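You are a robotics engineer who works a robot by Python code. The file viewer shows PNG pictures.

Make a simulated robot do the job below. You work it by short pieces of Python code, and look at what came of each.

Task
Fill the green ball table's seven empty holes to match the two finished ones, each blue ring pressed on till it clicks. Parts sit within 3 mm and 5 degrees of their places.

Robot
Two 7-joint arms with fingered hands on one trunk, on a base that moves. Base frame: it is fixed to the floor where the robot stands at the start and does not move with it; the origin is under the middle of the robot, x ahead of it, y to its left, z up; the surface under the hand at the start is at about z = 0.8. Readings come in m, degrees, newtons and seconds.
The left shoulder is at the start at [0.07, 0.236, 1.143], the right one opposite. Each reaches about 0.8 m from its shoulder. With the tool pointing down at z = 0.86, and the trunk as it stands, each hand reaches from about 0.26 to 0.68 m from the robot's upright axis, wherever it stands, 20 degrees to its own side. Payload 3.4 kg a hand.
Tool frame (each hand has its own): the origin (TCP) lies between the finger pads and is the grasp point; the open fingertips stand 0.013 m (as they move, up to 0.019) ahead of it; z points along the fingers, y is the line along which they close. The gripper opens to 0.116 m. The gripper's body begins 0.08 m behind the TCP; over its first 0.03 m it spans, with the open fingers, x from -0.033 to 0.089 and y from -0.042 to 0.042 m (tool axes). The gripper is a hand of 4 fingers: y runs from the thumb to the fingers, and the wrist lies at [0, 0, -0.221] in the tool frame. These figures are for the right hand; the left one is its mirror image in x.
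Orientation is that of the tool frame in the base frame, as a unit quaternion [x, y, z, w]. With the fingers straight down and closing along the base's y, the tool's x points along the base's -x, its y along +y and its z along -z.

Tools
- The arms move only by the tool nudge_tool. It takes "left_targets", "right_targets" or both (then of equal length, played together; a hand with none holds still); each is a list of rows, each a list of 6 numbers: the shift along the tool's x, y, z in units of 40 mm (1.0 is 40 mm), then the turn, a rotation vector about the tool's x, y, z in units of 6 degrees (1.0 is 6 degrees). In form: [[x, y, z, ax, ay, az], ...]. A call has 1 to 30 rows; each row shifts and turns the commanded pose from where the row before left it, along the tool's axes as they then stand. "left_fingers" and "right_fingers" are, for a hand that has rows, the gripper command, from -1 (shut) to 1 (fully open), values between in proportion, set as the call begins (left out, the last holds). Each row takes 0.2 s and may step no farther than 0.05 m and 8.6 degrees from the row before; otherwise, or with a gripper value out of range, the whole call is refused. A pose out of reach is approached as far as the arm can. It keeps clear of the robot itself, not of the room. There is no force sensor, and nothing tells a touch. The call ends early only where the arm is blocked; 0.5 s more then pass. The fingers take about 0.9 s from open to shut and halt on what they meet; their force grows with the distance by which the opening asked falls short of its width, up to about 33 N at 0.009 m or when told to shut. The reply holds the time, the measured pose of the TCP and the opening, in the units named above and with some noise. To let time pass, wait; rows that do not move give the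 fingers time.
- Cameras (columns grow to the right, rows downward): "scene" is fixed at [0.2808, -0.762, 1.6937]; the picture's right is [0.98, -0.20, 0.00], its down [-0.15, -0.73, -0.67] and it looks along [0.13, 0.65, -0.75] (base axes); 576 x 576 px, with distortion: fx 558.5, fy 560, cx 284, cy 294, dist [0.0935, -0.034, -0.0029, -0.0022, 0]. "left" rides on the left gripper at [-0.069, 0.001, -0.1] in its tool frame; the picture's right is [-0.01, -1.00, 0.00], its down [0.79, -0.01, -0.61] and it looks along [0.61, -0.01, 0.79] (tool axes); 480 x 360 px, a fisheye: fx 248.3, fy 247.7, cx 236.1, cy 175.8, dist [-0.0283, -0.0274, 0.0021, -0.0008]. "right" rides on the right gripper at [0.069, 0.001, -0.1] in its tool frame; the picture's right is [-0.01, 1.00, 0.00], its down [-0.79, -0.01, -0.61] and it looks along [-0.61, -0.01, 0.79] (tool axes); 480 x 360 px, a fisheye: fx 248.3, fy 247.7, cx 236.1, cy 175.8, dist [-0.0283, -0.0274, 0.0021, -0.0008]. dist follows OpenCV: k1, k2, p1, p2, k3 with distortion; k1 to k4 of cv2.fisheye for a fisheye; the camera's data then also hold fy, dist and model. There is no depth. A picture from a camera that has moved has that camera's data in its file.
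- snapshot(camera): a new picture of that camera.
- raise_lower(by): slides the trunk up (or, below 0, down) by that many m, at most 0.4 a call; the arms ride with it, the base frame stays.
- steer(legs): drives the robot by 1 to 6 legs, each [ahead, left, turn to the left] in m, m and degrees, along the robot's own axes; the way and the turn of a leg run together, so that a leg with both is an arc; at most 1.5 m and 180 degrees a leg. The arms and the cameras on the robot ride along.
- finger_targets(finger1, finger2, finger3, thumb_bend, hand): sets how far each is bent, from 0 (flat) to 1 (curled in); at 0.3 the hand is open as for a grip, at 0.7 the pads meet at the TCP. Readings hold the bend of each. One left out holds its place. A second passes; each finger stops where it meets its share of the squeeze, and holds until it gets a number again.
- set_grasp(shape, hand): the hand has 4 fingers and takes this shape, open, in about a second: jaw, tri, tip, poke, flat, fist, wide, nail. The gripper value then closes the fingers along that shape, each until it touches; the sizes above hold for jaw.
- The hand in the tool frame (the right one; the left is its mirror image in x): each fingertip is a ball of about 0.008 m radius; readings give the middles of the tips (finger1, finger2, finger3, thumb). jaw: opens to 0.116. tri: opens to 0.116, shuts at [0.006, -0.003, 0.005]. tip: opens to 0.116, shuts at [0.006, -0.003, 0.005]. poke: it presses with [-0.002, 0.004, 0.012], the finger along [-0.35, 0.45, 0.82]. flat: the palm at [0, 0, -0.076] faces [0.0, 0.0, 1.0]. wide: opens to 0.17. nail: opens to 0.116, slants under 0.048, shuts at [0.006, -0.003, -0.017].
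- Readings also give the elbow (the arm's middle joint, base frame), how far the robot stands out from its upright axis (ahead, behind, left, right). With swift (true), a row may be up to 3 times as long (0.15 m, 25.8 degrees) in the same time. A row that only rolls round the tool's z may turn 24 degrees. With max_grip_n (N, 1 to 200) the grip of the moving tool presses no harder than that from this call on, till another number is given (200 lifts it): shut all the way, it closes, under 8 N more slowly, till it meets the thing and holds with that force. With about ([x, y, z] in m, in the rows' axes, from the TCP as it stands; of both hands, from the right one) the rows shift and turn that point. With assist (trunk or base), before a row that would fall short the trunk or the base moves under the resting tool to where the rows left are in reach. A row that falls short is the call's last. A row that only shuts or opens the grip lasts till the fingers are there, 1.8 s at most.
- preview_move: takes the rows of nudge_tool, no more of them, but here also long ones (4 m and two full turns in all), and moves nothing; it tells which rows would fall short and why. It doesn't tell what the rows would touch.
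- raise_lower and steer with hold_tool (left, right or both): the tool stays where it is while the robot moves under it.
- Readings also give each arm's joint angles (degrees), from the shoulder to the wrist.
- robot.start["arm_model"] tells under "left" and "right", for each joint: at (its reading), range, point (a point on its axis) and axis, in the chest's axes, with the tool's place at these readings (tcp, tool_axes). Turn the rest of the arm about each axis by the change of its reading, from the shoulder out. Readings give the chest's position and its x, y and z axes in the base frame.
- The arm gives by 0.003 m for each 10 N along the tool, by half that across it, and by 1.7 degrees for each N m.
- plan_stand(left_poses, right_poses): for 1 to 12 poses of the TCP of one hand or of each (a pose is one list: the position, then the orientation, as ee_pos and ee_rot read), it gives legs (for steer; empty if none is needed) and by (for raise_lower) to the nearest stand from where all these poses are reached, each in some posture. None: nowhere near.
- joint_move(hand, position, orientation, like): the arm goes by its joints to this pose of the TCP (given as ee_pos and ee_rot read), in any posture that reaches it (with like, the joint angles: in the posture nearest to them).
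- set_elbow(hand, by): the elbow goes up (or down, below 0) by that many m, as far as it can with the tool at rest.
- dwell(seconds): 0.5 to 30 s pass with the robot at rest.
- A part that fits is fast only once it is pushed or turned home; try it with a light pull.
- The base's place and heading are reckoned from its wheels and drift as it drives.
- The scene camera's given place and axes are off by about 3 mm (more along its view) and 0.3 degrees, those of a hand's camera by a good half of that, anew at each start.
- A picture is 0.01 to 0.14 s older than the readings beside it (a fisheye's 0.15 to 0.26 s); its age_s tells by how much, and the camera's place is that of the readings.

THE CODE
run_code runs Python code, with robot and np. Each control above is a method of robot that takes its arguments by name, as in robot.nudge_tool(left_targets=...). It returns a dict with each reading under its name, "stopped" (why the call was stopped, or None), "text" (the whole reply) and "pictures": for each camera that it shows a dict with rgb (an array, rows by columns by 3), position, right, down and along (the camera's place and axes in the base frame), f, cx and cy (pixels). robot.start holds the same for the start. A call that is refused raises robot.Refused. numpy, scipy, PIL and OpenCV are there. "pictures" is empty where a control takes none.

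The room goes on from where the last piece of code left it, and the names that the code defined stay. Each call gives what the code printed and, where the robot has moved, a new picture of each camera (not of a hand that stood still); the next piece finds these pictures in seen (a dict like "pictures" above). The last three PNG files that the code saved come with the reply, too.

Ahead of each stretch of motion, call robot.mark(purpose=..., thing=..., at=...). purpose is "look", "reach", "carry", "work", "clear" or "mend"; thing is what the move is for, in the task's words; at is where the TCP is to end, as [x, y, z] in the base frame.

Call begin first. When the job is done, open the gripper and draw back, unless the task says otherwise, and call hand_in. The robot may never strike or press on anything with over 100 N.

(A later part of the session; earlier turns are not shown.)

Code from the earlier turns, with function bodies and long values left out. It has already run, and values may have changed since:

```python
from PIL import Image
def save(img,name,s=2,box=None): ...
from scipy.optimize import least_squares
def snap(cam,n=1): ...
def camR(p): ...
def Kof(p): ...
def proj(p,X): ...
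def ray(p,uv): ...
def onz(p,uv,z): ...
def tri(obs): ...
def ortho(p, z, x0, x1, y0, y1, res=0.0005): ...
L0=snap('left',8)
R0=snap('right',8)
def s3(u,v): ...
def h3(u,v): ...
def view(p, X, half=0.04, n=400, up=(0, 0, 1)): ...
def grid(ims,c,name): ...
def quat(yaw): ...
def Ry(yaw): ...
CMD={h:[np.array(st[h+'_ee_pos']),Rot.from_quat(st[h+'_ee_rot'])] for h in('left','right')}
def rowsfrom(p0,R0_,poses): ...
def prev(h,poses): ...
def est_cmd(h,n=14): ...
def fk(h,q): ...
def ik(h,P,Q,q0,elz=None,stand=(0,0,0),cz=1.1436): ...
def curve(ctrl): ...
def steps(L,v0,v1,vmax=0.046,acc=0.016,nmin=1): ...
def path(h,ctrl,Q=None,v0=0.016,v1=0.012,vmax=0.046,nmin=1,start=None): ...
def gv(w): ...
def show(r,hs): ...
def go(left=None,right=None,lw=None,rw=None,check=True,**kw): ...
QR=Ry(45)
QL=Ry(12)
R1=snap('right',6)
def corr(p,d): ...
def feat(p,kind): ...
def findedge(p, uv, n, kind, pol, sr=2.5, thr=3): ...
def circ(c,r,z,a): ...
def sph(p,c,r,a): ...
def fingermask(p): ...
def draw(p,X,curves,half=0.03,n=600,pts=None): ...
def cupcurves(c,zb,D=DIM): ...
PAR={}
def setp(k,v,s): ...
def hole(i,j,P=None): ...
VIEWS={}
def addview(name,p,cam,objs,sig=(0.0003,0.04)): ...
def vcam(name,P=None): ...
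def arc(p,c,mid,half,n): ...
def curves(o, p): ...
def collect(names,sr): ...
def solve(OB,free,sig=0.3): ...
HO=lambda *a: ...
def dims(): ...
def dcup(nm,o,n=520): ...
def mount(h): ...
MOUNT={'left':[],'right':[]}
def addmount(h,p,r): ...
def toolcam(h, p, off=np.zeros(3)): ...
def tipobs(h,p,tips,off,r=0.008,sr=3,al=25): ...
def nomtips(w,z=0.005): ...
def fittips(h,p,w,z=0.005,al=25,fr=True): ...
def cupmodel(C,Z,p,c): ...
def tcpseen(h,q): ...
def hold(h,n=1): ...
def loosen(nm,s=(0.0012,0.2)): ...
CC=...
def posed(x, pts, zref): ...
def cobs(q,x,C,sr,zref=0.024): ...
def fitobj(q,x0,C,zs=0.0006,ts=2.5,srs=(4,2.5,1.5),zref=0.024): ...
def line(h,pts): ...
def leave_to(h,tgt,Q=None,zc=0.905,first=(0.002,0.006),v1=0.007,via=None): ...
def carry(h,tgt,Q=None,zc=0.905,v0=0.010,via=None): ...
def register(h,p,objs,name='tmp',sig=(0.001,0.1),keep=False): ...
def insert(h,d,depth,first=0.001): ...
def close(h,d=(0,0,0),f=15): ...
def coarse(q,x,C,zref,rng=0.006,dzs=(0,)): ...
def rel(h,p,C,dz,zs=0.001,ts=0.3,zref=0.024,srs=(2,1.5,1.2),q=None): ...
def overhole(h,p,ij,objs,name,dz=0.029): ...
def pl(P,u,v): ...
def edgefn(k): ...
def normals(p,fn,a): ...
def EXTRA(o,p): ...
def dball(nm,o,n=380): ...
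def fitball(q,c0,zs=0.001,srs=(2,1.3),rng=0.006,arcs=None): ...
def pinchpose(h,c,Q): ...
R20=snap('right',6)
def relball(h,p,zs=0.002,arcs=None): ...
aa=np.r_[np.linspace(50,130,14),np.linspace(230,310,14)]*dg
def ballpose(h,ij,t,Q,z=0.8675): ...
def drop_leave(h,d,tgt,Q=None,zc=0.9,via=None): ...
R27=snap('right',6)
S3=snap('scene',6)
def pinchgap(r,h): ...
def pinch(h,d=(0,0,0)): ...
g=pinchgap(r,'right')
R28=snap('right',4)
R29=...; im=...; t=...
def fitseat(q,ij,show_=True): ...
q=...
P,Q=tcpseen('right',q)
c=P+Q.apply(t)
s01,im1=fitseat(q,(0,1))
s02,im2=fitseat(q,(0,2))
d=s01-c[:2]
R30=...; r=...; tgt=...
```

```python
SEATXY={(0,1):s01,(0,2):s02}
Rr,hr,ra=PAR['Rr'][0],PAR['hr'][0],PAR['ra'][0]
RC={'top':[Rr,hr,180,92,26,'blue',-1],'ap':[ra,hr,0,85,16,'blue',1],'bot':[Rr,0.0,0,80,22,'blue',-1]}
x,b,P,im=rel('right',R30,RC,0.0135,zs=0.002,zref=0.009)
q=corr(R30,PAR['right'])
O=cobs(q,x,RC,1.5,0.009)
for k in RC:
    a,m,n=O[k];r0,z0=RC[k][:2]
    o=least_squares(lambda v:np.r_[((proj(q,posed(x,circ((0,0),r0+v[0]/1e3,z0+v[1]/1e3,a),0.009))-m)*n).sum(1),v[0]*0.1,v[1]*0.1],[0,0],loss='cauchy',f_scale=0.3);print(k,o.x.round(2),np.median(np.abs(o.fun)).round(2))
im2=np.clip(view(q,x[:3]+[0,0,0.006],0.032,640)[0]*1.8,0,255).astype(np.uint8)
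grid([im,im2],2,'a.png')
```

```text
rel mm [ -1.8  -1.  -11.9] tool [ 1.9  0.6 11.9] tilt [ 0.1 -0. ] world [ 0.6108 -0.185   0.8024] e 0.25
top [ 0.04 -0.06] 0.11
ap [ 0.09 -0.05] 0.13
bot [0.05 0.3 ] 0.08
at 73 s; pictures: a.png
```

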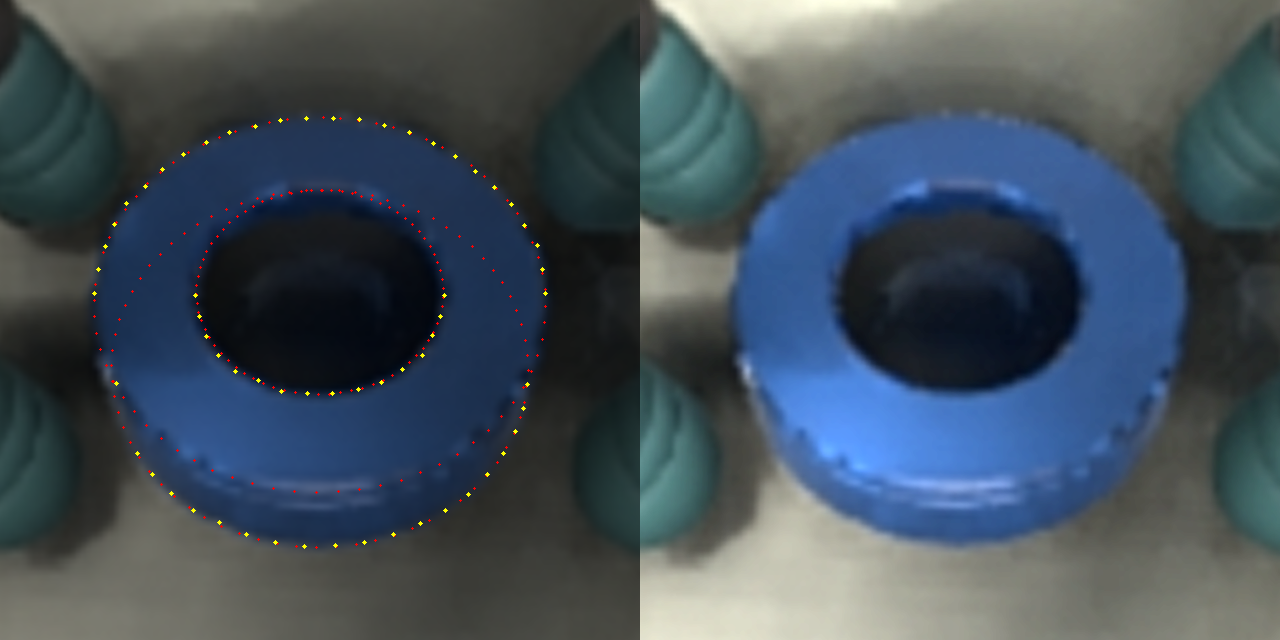

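```python
RC={'top':[0.02188,0.0122,180,92,26,'blue',-1],'ap':[0.0121,0.0122,0,85,16,'blue',1],'bot':[0.02188,0.0003,0,80,22,'blue',-1]}
x,b,P,im=rel('right',R30,RC,0.013,zs=0.002,zref=0.009)
r=close('right',f=20);print(r['right_bend'])
r=robot.dwell(seconds=0.5);show(r,['right'])
R31=snap('right',6)
RCh={k:list(v) for k,v in RC.items()};RCh['bot'][3]=35;RCh['bot'][4]=12
x,b,P,im=rel('right',R31,RCh,0.013,zs=0.002,ts=3,zref=0.009);Image.fromarray(im).save('a.png')
```

```text
rel mm [ -1.4  -0.5 -12.9] tool [ 1.3  0.6 12.9] tilt [-0.  0.] world [ 0.6113 -0.1845  0.8014] e 0.2
right t 74.8 pos [0.6138, -0.1843, 0.8143] err mm [ 1.2 -0.4 -1.5] rot [-0.04  0.11  0.18] w 0.0264 stop None
   tips [[19.4, 19.0, 3.8], [-18.6, 19.7, 4.0], [-19.7, -19.5, 4.1], [20.2, -18.2, 2.8]] q [78.0, 19.2, -86.8, 46.6, -97.7, 81.5, 72.6] chest z 1.1395
[0.63, 0.63, 0.63, 0.61]
right t 75.3 pos [0.6138, -0.1844, 0.8143] err mm [ 1.2 -0.5 -1.5] rot [-0.04  0.11  0.18] w 0.0264 stop None
   tips [[19.4, 19.0, 3.8], [-18.6, 19.7, 4.0], [-19.7, -19.5, 4.1], [20.5, -19.0, 3.6]] q [78.0, 19.2, -86.8, 46.6, -97.7, 81.5, 72.6] chest z 1.1395
rel mm [ -1.2  -1.5 -11. ] tool [ 1.8 -0.2 11. ] tilt [-0.8  0.2] world [ 0.6118 -0.186   0.8029] e 0.24
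at 75 s; pictures: scene, right, a.png
```

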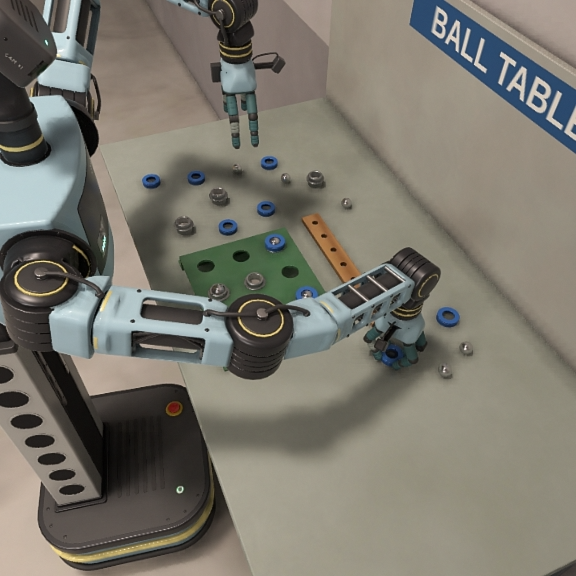

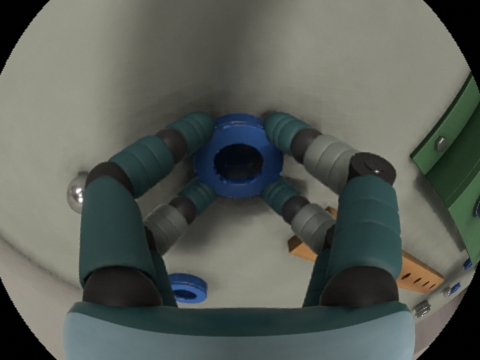

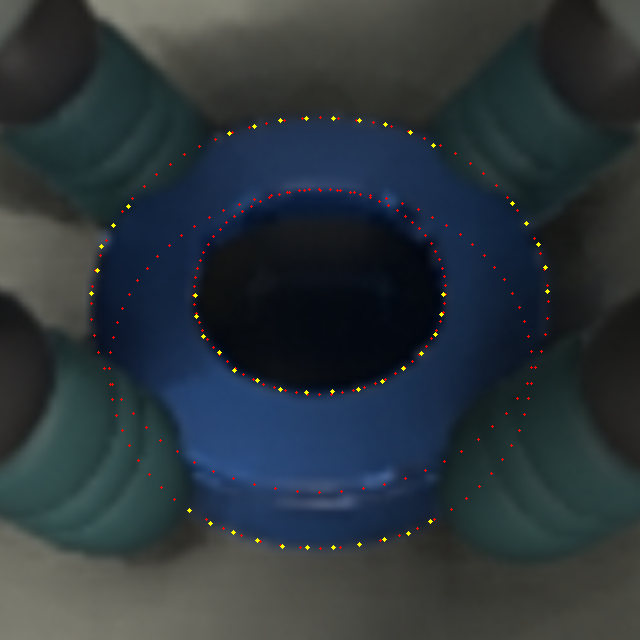

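```python
def carry2(h,tgt,Q=None,zc=0.905,v0=0.010,zv=0.016,via=None):
    p0=CMD[h][0];pp=path(h,[np.r_[p0[:2],zc-0.01]]+([np.array(via,float)] if via is not None else [])+[np.r_[tgt[:2],zc+0.003],tgt+[0,0,zv],tgt],Q,v0=v0,v1=0.005);return pp+[pp[-1]]*2
tgt=np.r_[s02+[0.0008,0.0012],0.871]
robot.mark(purpose='carry',thing='blue ring',at=[*map(float,tgt[:2]),0.8575])
pp=carry2('right',tgt,zc=0.905);print(np.array([p for p,_ in pp]).round(3))
r=go(right=pp)
R32=snap('right',8);addmount('right',R32,r);save(R32['rgb'],'b.png',3)
O02=[('done',2,0),'ringG','ringE','ringD',('hole',2,1),('edge',0,-0.12,-0.02),('edge',3,-0.12,-0.085),('seat',1,1)]
q=register('right',R32,O02)
x,b,P,im=rel('right',R32,RCh,0.0125,zs=0.001,ts=3,zref=0.009,q=q);print('corr',(s02-b[:2])*1000,P)
im2=np.clip(draw(q,np.r_[s02,0.858],cupcurves(s02,PAR['zp'][0]-0.0166,dims())[:2],half=0.032,n=640)*1.4,0,255).astype(np.uint8);grid([im,im2],2,'a.png')
```

```text
[[ 0.612 -0.184  0.825]
 [ 0.605 -0.181  0.848]
 [ 0.58  -0.171  0.874]
 [ 0.544 -0.158  0.89 ]
 [ 0.505 -0.143  0.898]
 [ 0.466 -0.128  0.902]
 [ 0.426 -0.113  0.903]
 [ 0.387 -0.098  0.904]
 [ 0.348 -0.083  0.903]
 [ 0.32  -0.072  0.895]
 [ 0.32  -0.072  0.876]
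 [ 0.32  -0.072  0.871]
 [ 0.32  -0.072  0.871]
 [ 0.32  -0.072  0.871]]
right t 78.7 pos [0.3197, -0.0735, 0.8702] err mm [-0.2 -1.7 -0.8] rot [-0.04  0.11  0.18] w 0.026 stop None
   tips [[19.2, 17.6, 4.1], [-18.6, 19.7, 4.0], [-19.7, -19.5, 4.1], [18.8, -18.6, 3.2]] q [78.9, 37.0, -90.3, 129.3, -101.3, 90.2, 137.2] chest z 1.1427
reg [-1.  -0.2  0.6  0.4 -1.   0.4] [0.3 0.2 0.2 0.9 0.7 0.6] 0.16
rel mm [ -1.   -1.2 -10.8] tool [ 1.5 -0.2 10.8] tilt [-0.7 -0.3] world [ 0.3183 -0.0746  0.8588] e 0.29
corr [0.6742 1.6863] [ 0.3193 -0.0734  0.8696]
at 79 s; pictures: scene, right, b.png, a.png
```

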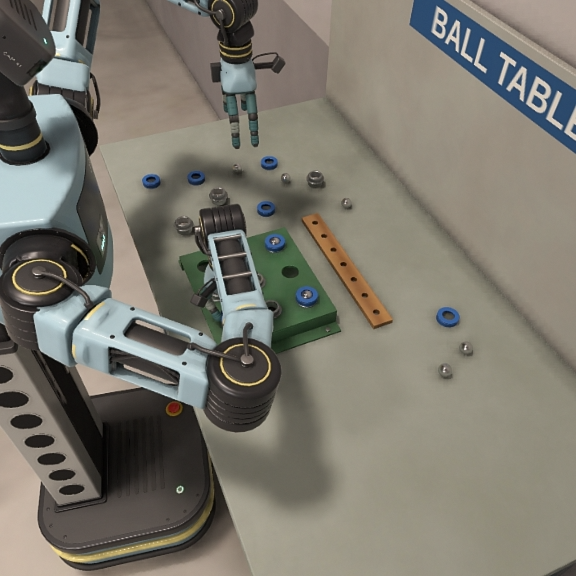

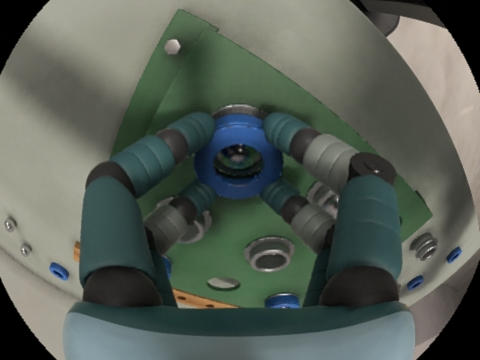

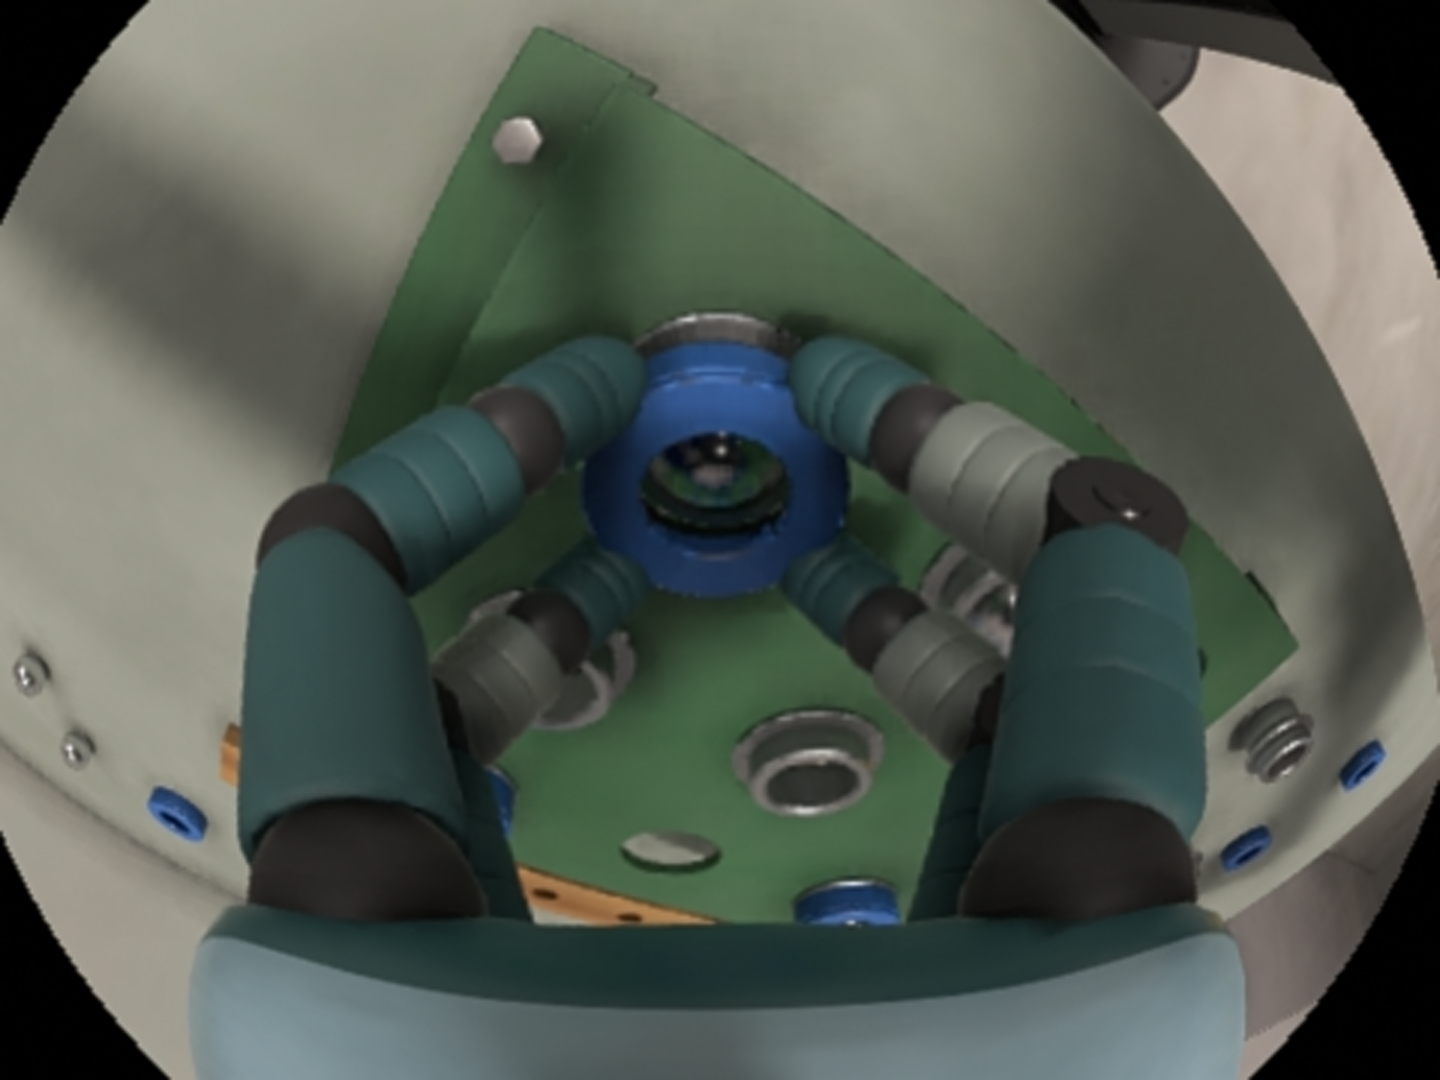

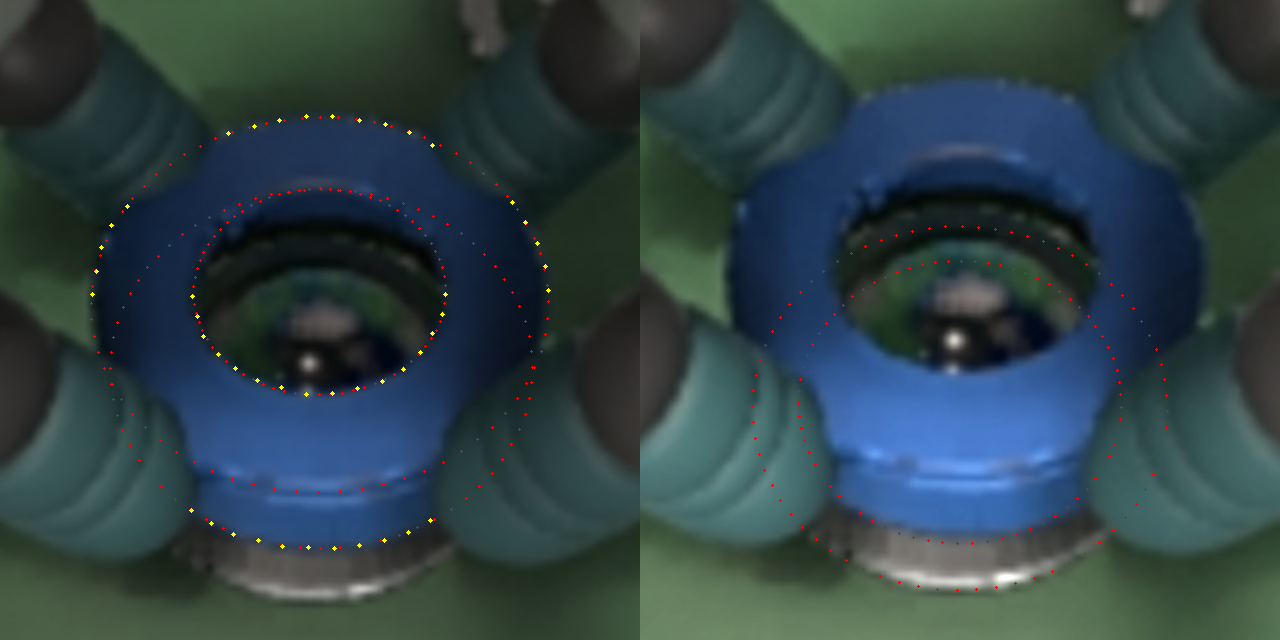

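```python
robot.mark(purpose='work',thing='blue ring',at=[*map(float,s02),0.855])
p0=CMD['right'][0].copy();d=np.array([0.0005,0.0016,0])
r=go(right=line('right',[p0+d-[0,0,z] for z in(0.001,0.004,0.008,0.011,0.0135,0.0135,0.0135)]))
def ringstate(h,objs,ij,n=8,dz=0.011):
    p=snap(h,n);q=register(h,p,objs);x,b,P,im=rel(h,p,RCh,dz,zs=0.0015,ts=4,zref=0.009,q=q)
    print('top over plate',round((x[2]+0.0122-PAR['zp'][0])*1000,1),'off hole',((x[:2]-hole(*ij))*1000).round(1),'tcp',P)
    im2=np.clip(view(q,np.r_[hole(*ij),0.85],0.032,640)[0]*1.5,0,255).astype(np.uint8);grid([im,im2],2,'a.png');return p,q,x
R33,q,x=ringstate('right',O02,(0,2))
```

```text
right t 80.8 pos [0.3198, -0.0703, 0.8582] err mm [-0.6 -0.1  0.7] rot [-0.04  0.11  0.18] w 0.0261 stop None
   tips [[19.2, 17.6, 4.1], [-19.4, 18.2, 4.1], [-19.7, -19.5, 4.1], [18.8, -18.6, 3.2]] q [77.6, 36.4, -91.6, 128.3, -103.5, 89.1, 137.0] chest z 1.1427
reg [-0.6 -0.7 -0.2 -0.3 -0.5  1.7] [0.3 0.2 0.2 0.9 0.7 0.6] 0.14
rel mm [ -0.8  -1.3 -10.5] tool [ 1.5 -0.4 10.5] tilt [ 0.  -0.4] world [ 0.3192 -0.0726  0.8463] e 0.29
top over plate 18.1 off hole [1.1 0.8] tcp [ 0.3201 -0.0713  0.8568]
at 81 s; pictures: scene, right, a.png
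```

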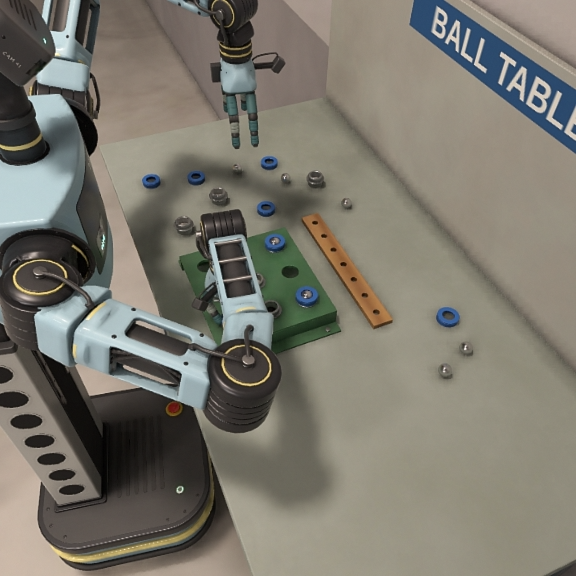

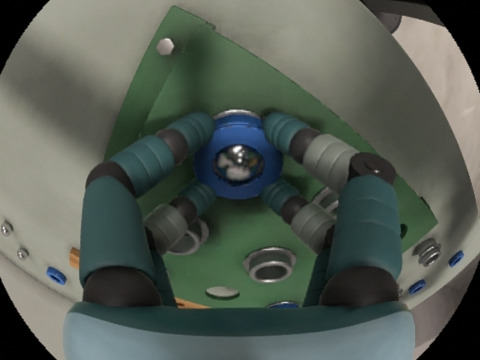

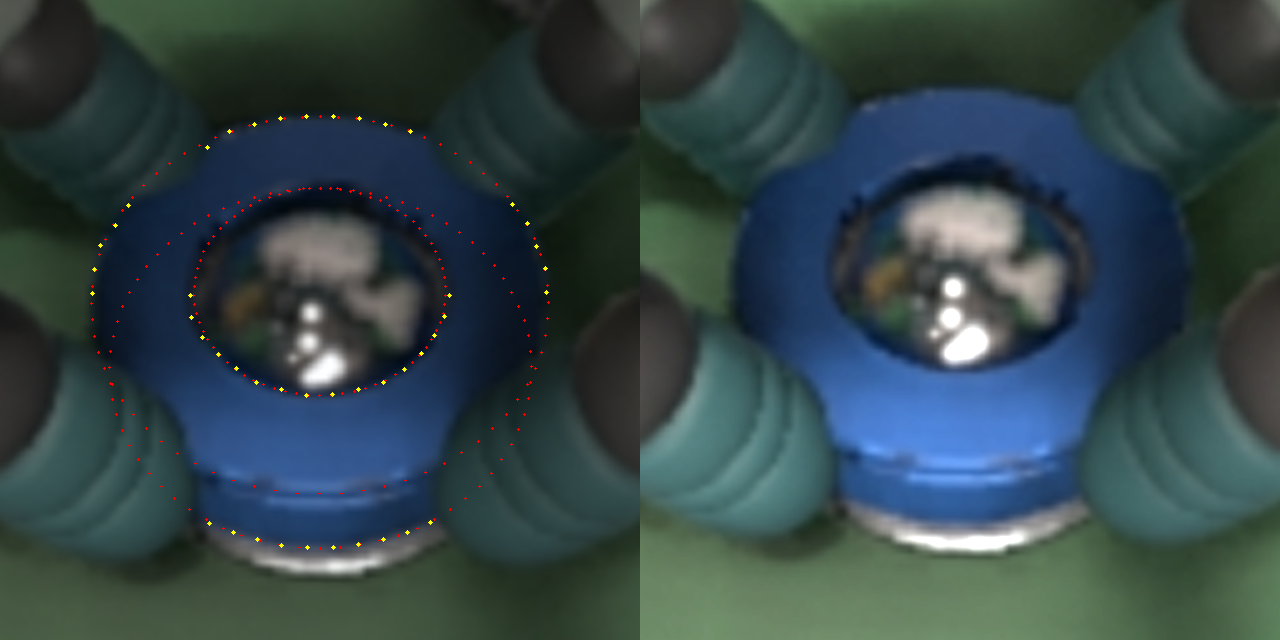

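```python
p0=CMD['right'][0].copy()
r=go(right=line('right',[p0-[0,0,z] for z in(0.002,0.004,0.006,0.008,0.009,0.009,0.009)]))
R34,q,x=ringstate('right',O02,(0,2),dz=0.0095)
```

```text
right t 82.3 pos [0.3189, -0.0701, 0.8551] err mm [-1.5  0.1  6.6] rot [ 0.09 -0.21  0.03] w 0.0263 stop None
   tips [[19.3, 18.1, 2.5], [-18.7, 18.0, 3.3], [-19.7, -19.5, 4.1], [19.8, -17.8, 2.5]] q [77.3, 36.4, -91.9, 128.1, -104.1, 88.9, 136.9] chest z 1.1419
reg [-0.5 -1.   0.9  0.2  0.2  1.5] [0.3 0.2 0.2 0.9 0.7 0.6] 0.14
rel mm [-0.5 -1.7 -9.6] tool [ 1.5 -0.8  9.6] tilt [ 1. -0.] world [ 0.3191 -0.0733  0.8453] e 0.36
top over plate 17.1 off hole [0.9 0.1] tcp [ 0.3195 -0.0716  0.8548]
at 82 s; pictures: scene, a.png
```

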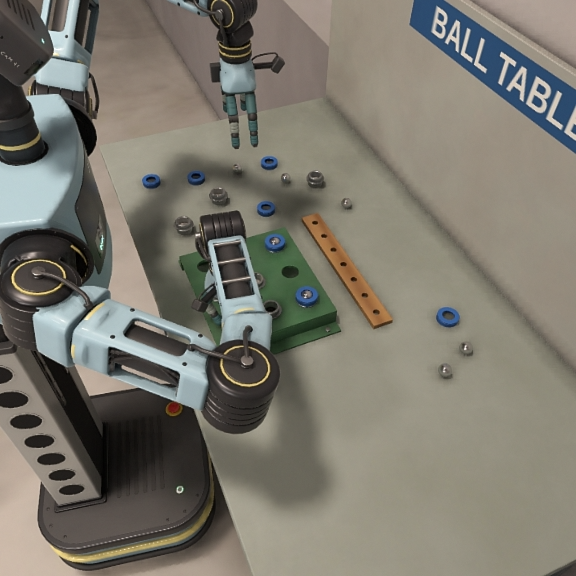

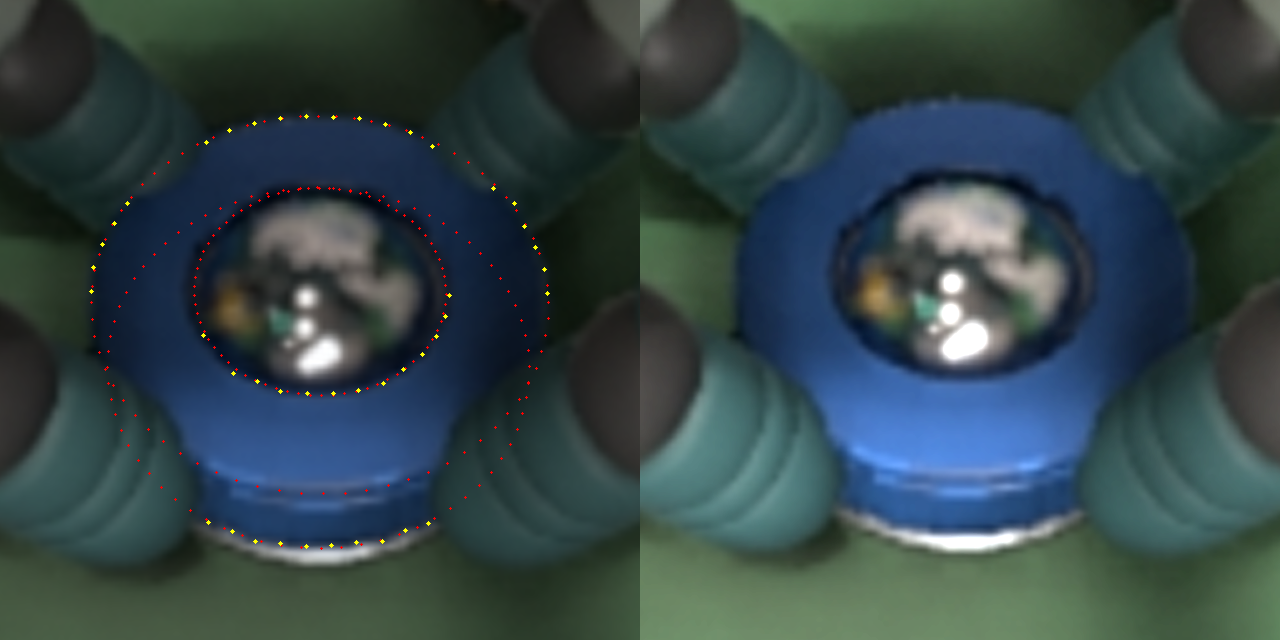

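```python
p0=CMD['right'][0].copy()
r=go(right=line('right',[np.r_[p0[:2],z] for z in(0.853,0.857,0.860,0.861,0.861,0.861)]))
R35,q,x=ringstate('right',O02,(0,2),dz=0.0105)
```

```text
right t 83.6 pos [0.32, -0.0701, 0.8604] err mm [-0.4  0.1 -0.6] rot [0.06 0.15 0.03] w 0.0257 stop None
   tips [[18.3, 17.7, 4.1], [-18.6, 18.6, 5.0], [-19.7, -19.5, 4.1], [19.8, -17.8, 2.5]] q [77.7, 36.4, -91.2, 128.5, -103.1, 89.5, 137.1] chest z 1.1428
reg [-1.6 -1.5  0.4  0.4 -0.   1.8] [0.3 0.2 0.2 0.9 0.7 0.6] 0.14
rel mm [ -0.9  -1.4 -10.6] tool [ 1.6 -0.4 10.6] tilt [-0.4 -0.4] world [ 0.3189 -0.0726  0.8482] e 0.26
top over plate 20.0 off hole [0.7 0.8] tcp [ 0.3197 -0.0712  0.8588]
at 84 s; pictures: scene, right, a.png
```

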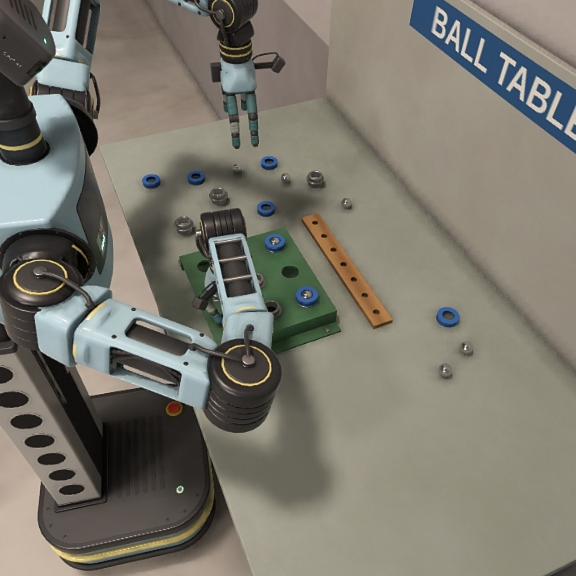

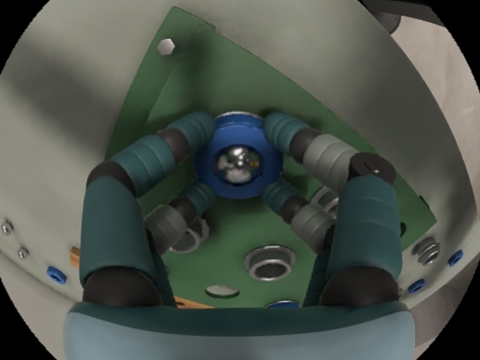

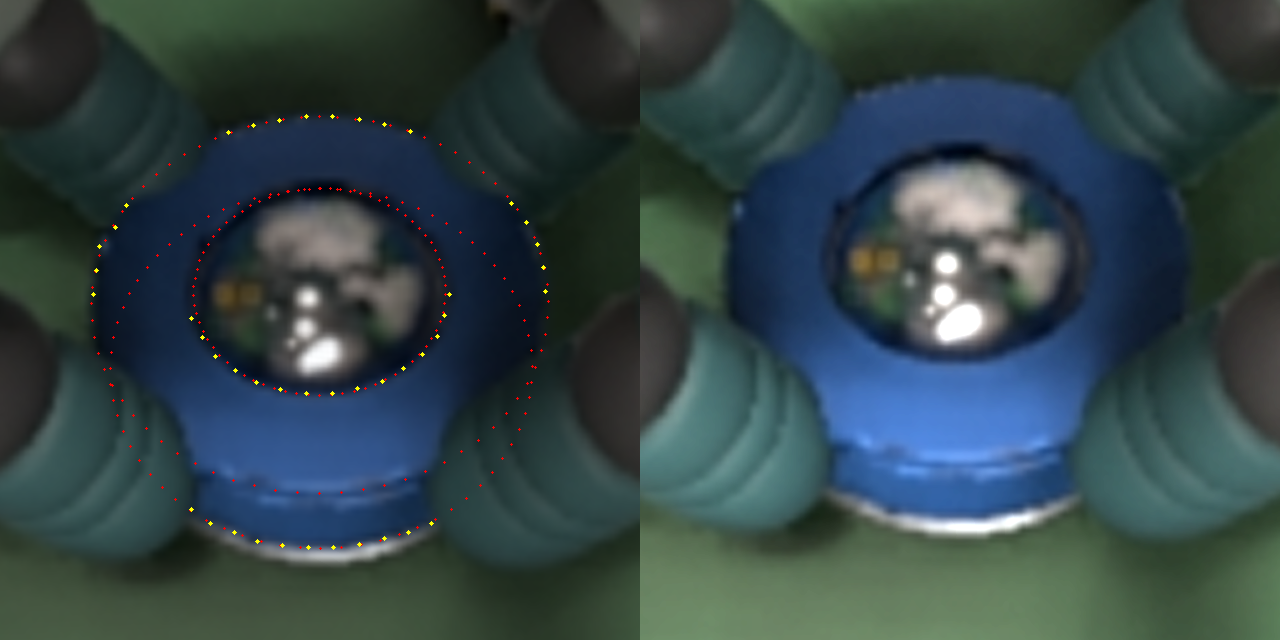

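```python
p0=CMD['right'][0].copy()
r=go(right=line('right',[np.r_[p0[:2],z] for z in(0.858,0.8565)]))
tgt=np.array([0.55,-0.30,0.90]);robot.mark(purpose='clear',thing='blue ring',at=tgt.tolist())
p0,R=CMD['right'];pre=[(p0+[0,0,dz],R) for dz in(0.0,0.001,0.006)]
r=go(right=pre+path('right',[np.r_[p0[:2],0.905],tgt],v0=0.018,v1=0.015,start=pre[-1]),rw=0.044)
S4=snap('scene',8);save(S4['rgb'],'b.png',6,(170,210,350,380))
q0=np.array(r['left_joint angles'])
for P in([0.594,0.37,0.93],[0.55,0.37,0.93]):
  q1,e,el=ik('left',P,QL,np.array([78,38,-83,50,-98,86,-70.]));print(q1.round(0),e,el)
  for s in np.linspace(0,1,7):
    p,R,pts=fk('left',q0+(q1-q0)*s);print((p+[0.004,0,1.143]).round(3),R[:,2].round(2),(pts[3]+[0,0,1.143]).round(2))
print(onz(vcam('R0'),[h3(420,720),h3(800,678),h3(1400,535)],0.802))
```

```text
right t 84.4 pos [0.3204, -0.0718, 0.8573] err mm [ 0.  -1.6  0.8] rot [0.06 0.15 0.03] w 0.0257 stop None
   tips [[18.3, 17.7, 4.1], [-18.6, 18.6, 5.0], [-19.7, -19.5, 4.1], [19.8, -17.8, 2.5]] q [77.4, 36.6, -91.6, 128.3, -103.6, 89.1, 136.8] chest z 1.1429
right t 88.8 pos [0.5484, -0.3001, 0.8984] err mm [-1.6 -0.1 -1.6] rot [0.11 0.04 0.03] w 0.0445 stop None
   tips [[19.2, 29.9, 4.3], [-18.7, 30.0, 4.9], [-18.3, -30.2, 4.3], [19.2, -30.2, 4.1]] q [83.2, 49.4, -84.2, 79.0, -94.5, 89.7, 74.3] chest z 1.145
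[ 86.  43. -80.  54. -96.  94. -67.] 1.9253838422738697e-05 [ 0.2871  0.3998 -0.0099]
[0.396 0.259 1.068] [ 0.  0. -1.] [0.14 0.43 1.32]
[0.428 0.379 1.09 ] [ 0.17 -0.11 -0.98] [0.09 0.48 1.27]
[0.435 0.463 1.052] [ 0.24 -0.22 -0.94] [0.08 0.5  1.2 ]
[0.455 0.483 0.982] [ 0.22 -0.33 -0.92] [0.1  0.51 1.13]
[0.495 0.45  0.92 ] [ 0.13 -0.37 -0.92] [0.16 0.49 1.1 ]
[0.543 0.4   0.898] [ 0.02 -0.27 -0.96] [0.23 0.45 1.1 ]
[0.594 0.37  0.929] [-0.  0. -1.] [0.29 0.4  1.13]
[ 84.  54. -79.  73. -95.  95. -59.] 6.719726384340382e-05 [ 0.25    0.4401 -0.0136]
[0.396 0.259 1.068] [ 0.  0. -1.] [0.14 0.43 1.32]
[0.417 0.367 1.084] [ 0.13 -0.07 -0.99] [0.09 0.47 1.28]
[0.42  0.44  1.054] [ 0.19 -0.17 -0.97] [0.07 0.5  1.22]
[0.433 0.462 0.998] [ 0.18 -0.26 -0.95] [0.09 0.51 1.16]
[0.464 0.44  0.945] [ 0.11 -0.29 -0.95] [0.13 0.5  1.12]
[0.505 0.399 0.918] [ 0.03 -0.22 -0.98] [0.19 0.48 1.11]
[0.55  0.37  0.929] [-0.  0. -1.] [0.25 0.44 1.13]
[[ 0.9597 -0.3801  0.802 ]
 [ 0.8974 -0.07    0.802 ]
 [ 0.7728  0.5341  0.802 ]]
at 89 s; pictures: scene, right, b.png
```

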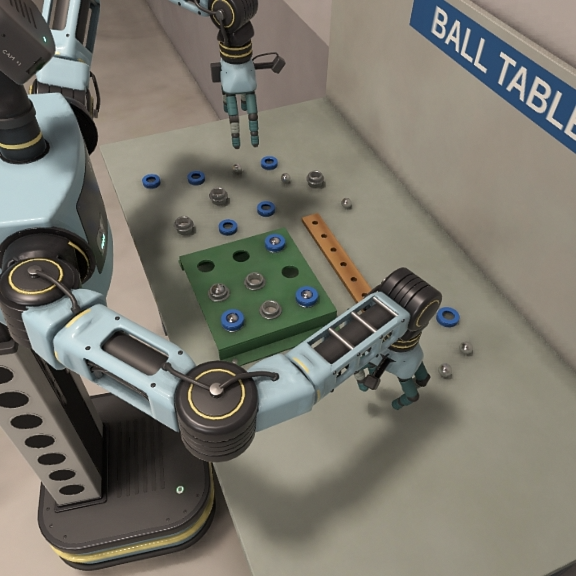

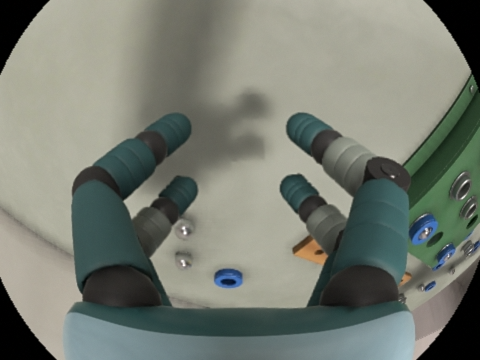

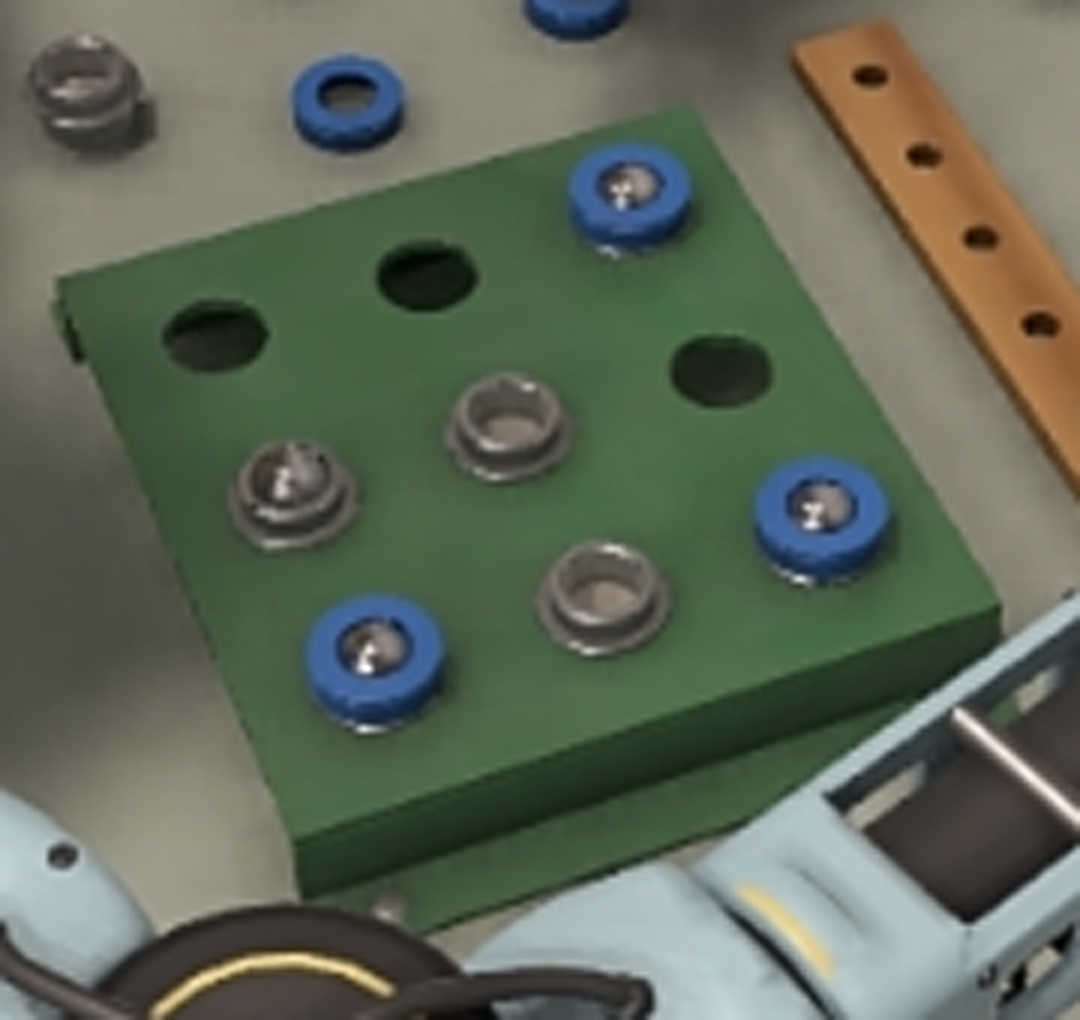

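```python
setp('cupG',onz(vcam('S0'),s3(646,135),PAR['zb'][0]+0.029)[0,:2],0.02);print(PAR['cupG'])
P=[*map(float,PAR['cupG']),0.915]
q1,e,el=ik('left',P,QL,np.array([82,42,-82,52,-97,91,-68.]));print(q1.round(0),e)
robot.mark(purpose='reach',thing='cup',at=[P[0],P[1],0.83])
r=robot.joint_move(hand='left',position=P,orientation=quat(12),like=[float(x) for x in q1])
CMD['left']=[np.array(P),QL];show(r,['left']);print(r['text'])
CMD['left']=est_cmd('left');print(CMD['left'][0])
L2=snap('left',8);addmount('left',L2,r);save(L2['rgb'],'a.png',3)
```

```text
[0.5927 0.3706]
[ 84.  43. -81.  55. -96.  92. -67.] 9.467069373142404e-06
left t 92.6 pos [0.5918, 0.3702, 0.9148] err mm [-0.9 -0.4 -0.2] rot [-0.13  0.1   0.29] w 0.1157 stop None
   tips [[-18.3, 65.9, 4.9], [19.2, 66.6, 5.0], [18.9, -66.6, 5.2], [-18.4, -65.9, 5.1]] q [83.2, 43.5, -77.9, 55.9, -98.1, 93.2, -66.1] chest z 1.1438
time: 92.6
left_ee_pos: [0.5918, 0.3702, 0.9148]
left_ee_rot: [-0.107, 0.994, -0.001, -0.001]
left_grip_width: 0.1157
left_shape: jaw
left_bend: [0.3, 0.3, 0.3, 0.3]
left_fingertips: [[-0.0183, 0.0659, 0.0049], [0.0192, 0.0666, 0.005], [0.0189, -0.0666, 0.0052], [-0.0184, -0.0659, 0.0051]]
left_joint angles: [83.2, 43.5, -77.9, 55.9, -98.1, 93.2, -66.1]
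left_elbow: [0.2898, 0.4043, 1.1266]
right_ee_pos: [0.5495, -0.2995, 0.8987]
right_ee_rot: [-0.383, 0.924, 0.001, 0.0]
right_grip_width: 0.0445
right_shape: tri
right_bend: [0.55, 0.55, 0.55, 0.54]
right_fingertips: [[0.0192, 0.0299, 0.0043], [-0.0187, 0.03, 0.0049], [-0.0183, -0.0302, 0.0043], [0.0192, -0.0302, 0.0041]]
right_joint angles: [83.3, 49.5, -84.1, 79.4, -94.4, 89.9, 74.6]
right_elbow: [0.2683, -0.4253, 1.1228]
trunk travel left (down, up): [-0.65, 0.29]
robot x, y, heading: [0.0022, 0.0011, 0.2]
stands out: [0.689, 0.263, 0.47, 0.491]
chest position: [0.0041, 0.0002, 1.1438]
chest axes: [[1.0, 0.0, -0.0034], [0.0, 1.0, -0.0001], [0.0034, 0.0001, 1.0]]
left [ 0.      0.0001 -0.    ] [-0.03  0.01  0.01] 0.00018331875159940258
[0.5927 0.3707 0.915 ]
at 93 s; pictures: scene, left, a.png
```

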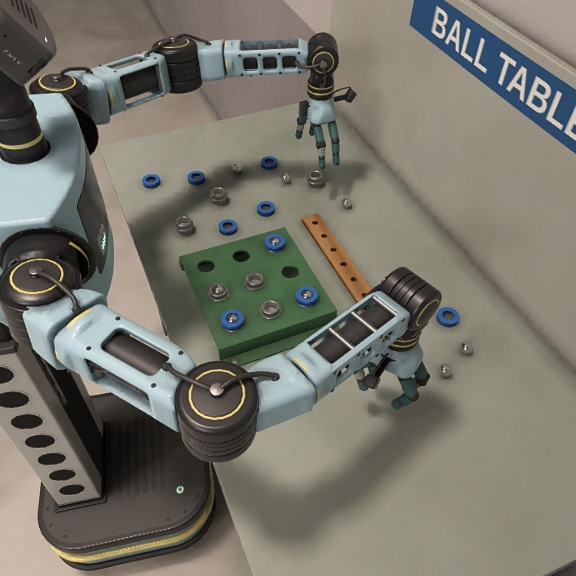

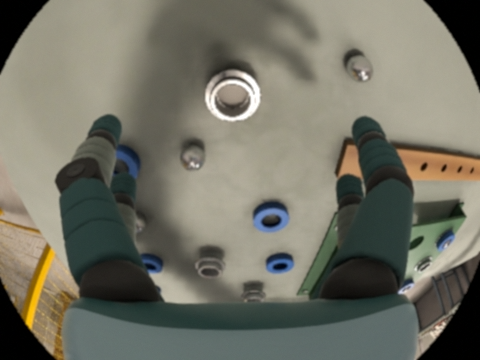

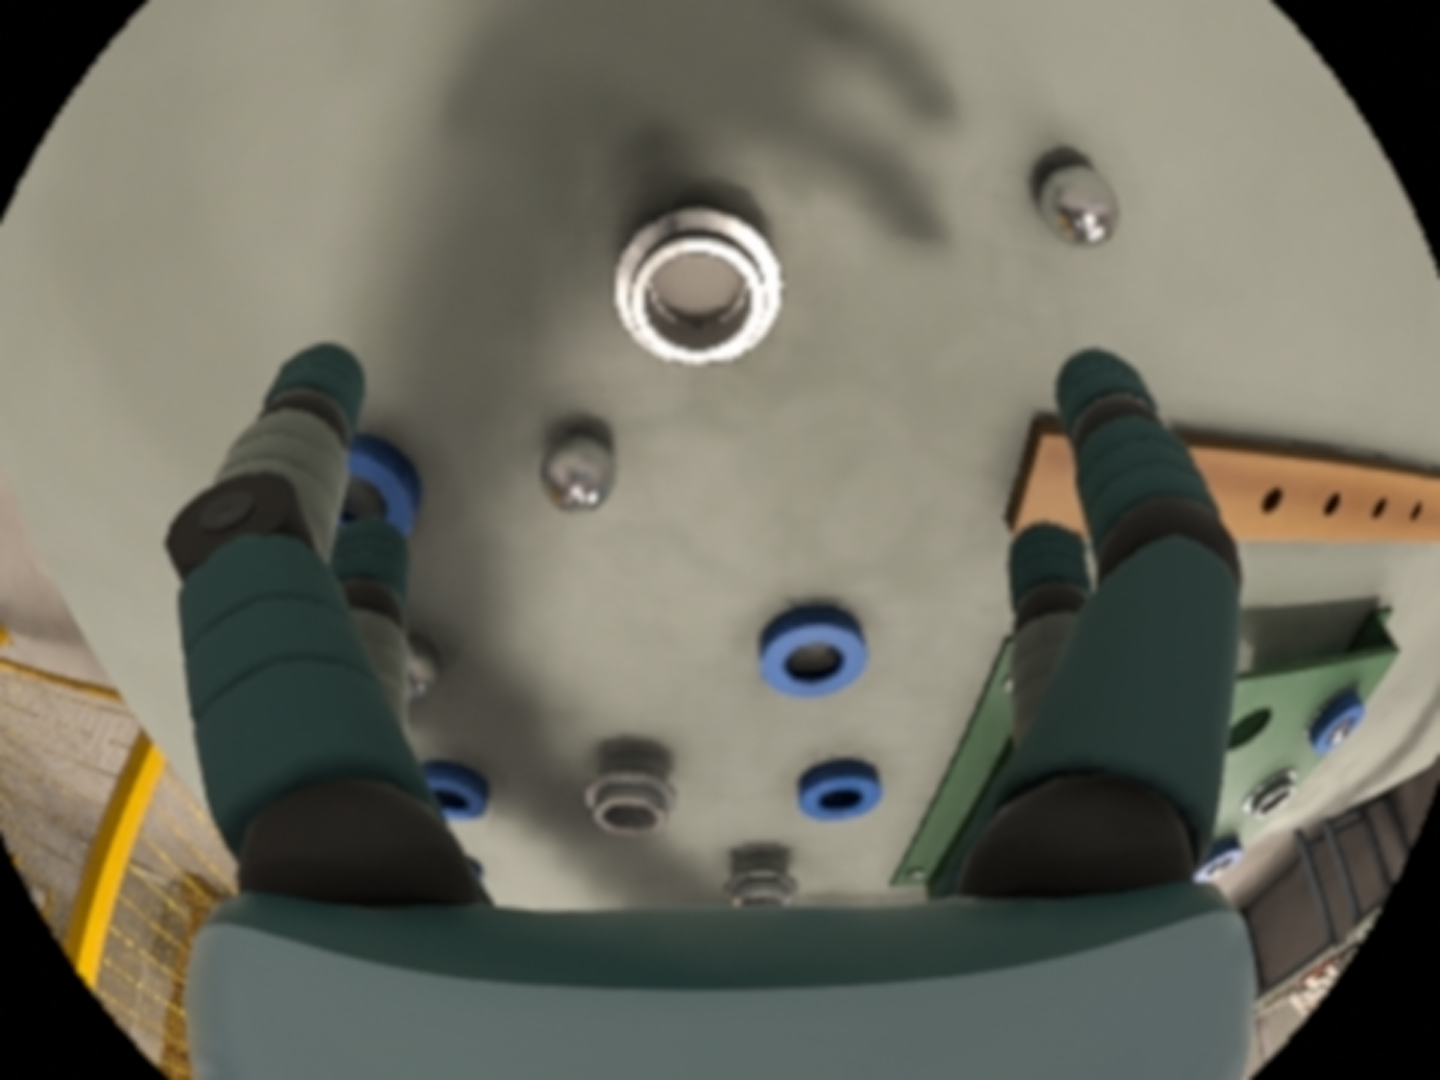

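```python
for h in('left','right'): print(h,len(MOUNT[h]),(mount(h)[1]*1000).round(1),np.std([m[1] for m in MOUNT[h]],0)*1000,mount(h)[0].round(4).tolist())
def tipobs(h,p,tips,off,r=0.008,sr=3,al=25):
    q=toolcam(h,p,off);O=[]
    for c in tips:
        a=np.linspace(0,2*np.pi,60,endpoint=False);b=np.array([0,np.sign(c[1])*np.sin(np.radians(al)),-np.cos(np.radians(al))])
        d=(sph(q,c,r,a)-c)/r;a=a[d@b<0.0]
        uv,n=normals(q,lambda a:sph(q,c,r,a),a);m,ok=findedge(q,uv,n,'rgb',1,sr,thr=3);O.append((c,a[ok],m[ok],n[ok]))
    return O
for h,p,w,z,al in[('left',L2,0.116,0.005,10),('left',L0,0.116,0.005,10),('right',R0,0.116,0.005,10),('right',R1,0.044,0.0045,30),('right',R30,0.044,0.0045,30),('right',R20,0.038,0.0045,30)]:
    x,e,im=fittips(h,p,w,z,al,True);print(h,w,x.round(2),round(e,2),(mount(h)[1]*1000+x[:3]).round(1))
addview('L2',L2,'left',['ringA','ringB','ringC','ringD',('done',2,2),('done',0,2),('hole',2,1),('edge',1,-0.13,-0.03),'cupG','ball2','ball7'],sig=(0.001,0.1))
VIEWS['S0']['objs']+=['cupG'];VIEWS['S2']['objs']=['ball1','ball2','ball5','ball7'];PAR['ball7']+=[0.002,0.005]
fr=['vL2','cupG','ball2','ball7']
for sr in(4,2.5,1.3):
    OB=collect(['L2'],sr);rs,SD=solve(OB,fr)
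for k in fr:print(k,(PAR[k]*1000).round(1),(SD[k]*1000).round(2))
q=vcam('L2');print(tcpseen('left',q)[0])
grid([dball('L2','ball2',520),dball('L2','ball7',520),dcup('L2','cupG'),draw(q,(*PAR['cupB'],0.82),cupcurves(PAR['cupB'],PAR['zb'][0],dims()),n=520),draw(q,(*PAR['cupA'],0.82),cupcurves(PAR['cupA'],PAR['zb'][0],dims()),n=520)],3,'a.png')
```

```text
left 3 [-70.1  -1.  -99.7] [0.9299 0.2724 0.6541] [[-0.0093, 0.7939, 0.608], [-1.0, -0.0082, -0.0046], [0.0013, -0.608, 0.7939]]
right 14 [ 69.9   0.8 -99.4] [0.501  1.1249 1.0032] [[-0.0089, -0.7945, -0.6071], [1.0, -0.0069, -0.0055], [0.0002, -0.6072, 0.7946]]
left 0.116 [ 0.21  1.73 -0.66  7.86  2.81] 0.13 [ -69.9    0.7 -100.3]
left 0.116 [ 0.07  1.73 -0.46  8.02  3.05] 0.21 [ -70.     0.7 -100.1]
right 0.116 [ 0.94 -0.85 -0.39  8.05  2.2 ] 0.17 [ 70.8  -0.  -99.8]
right 0.044 [ 0.76 -0.96 -0.39  7.87  0.18] 0.13 [ 70.7  -0.1 -99.8]
right 0.044 [ 1.33 -0.79 -1.89  7.98  1.47] 0.34 [  71.2    0.  -101.3]
right 0.038 [ 1.19 -0.96 -1.2   8.04  1.6 ] 0.23 [  71.1   -0.2 -100.6]
vL2 [-0.2  1.8  0.3  0.6  0.8  0.4] [0.36 0.33 0.35 1.04 0.94 0.53]
cupG [593.2 372. ] [0.26 0.25]
ball2 [521.1 396.2] [0.31 0.26]
ball7 [648.4 270.3] [0.3  0.36]
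[0.5903 0.37   0.9148]
at 93 s; pictures: a.png
```

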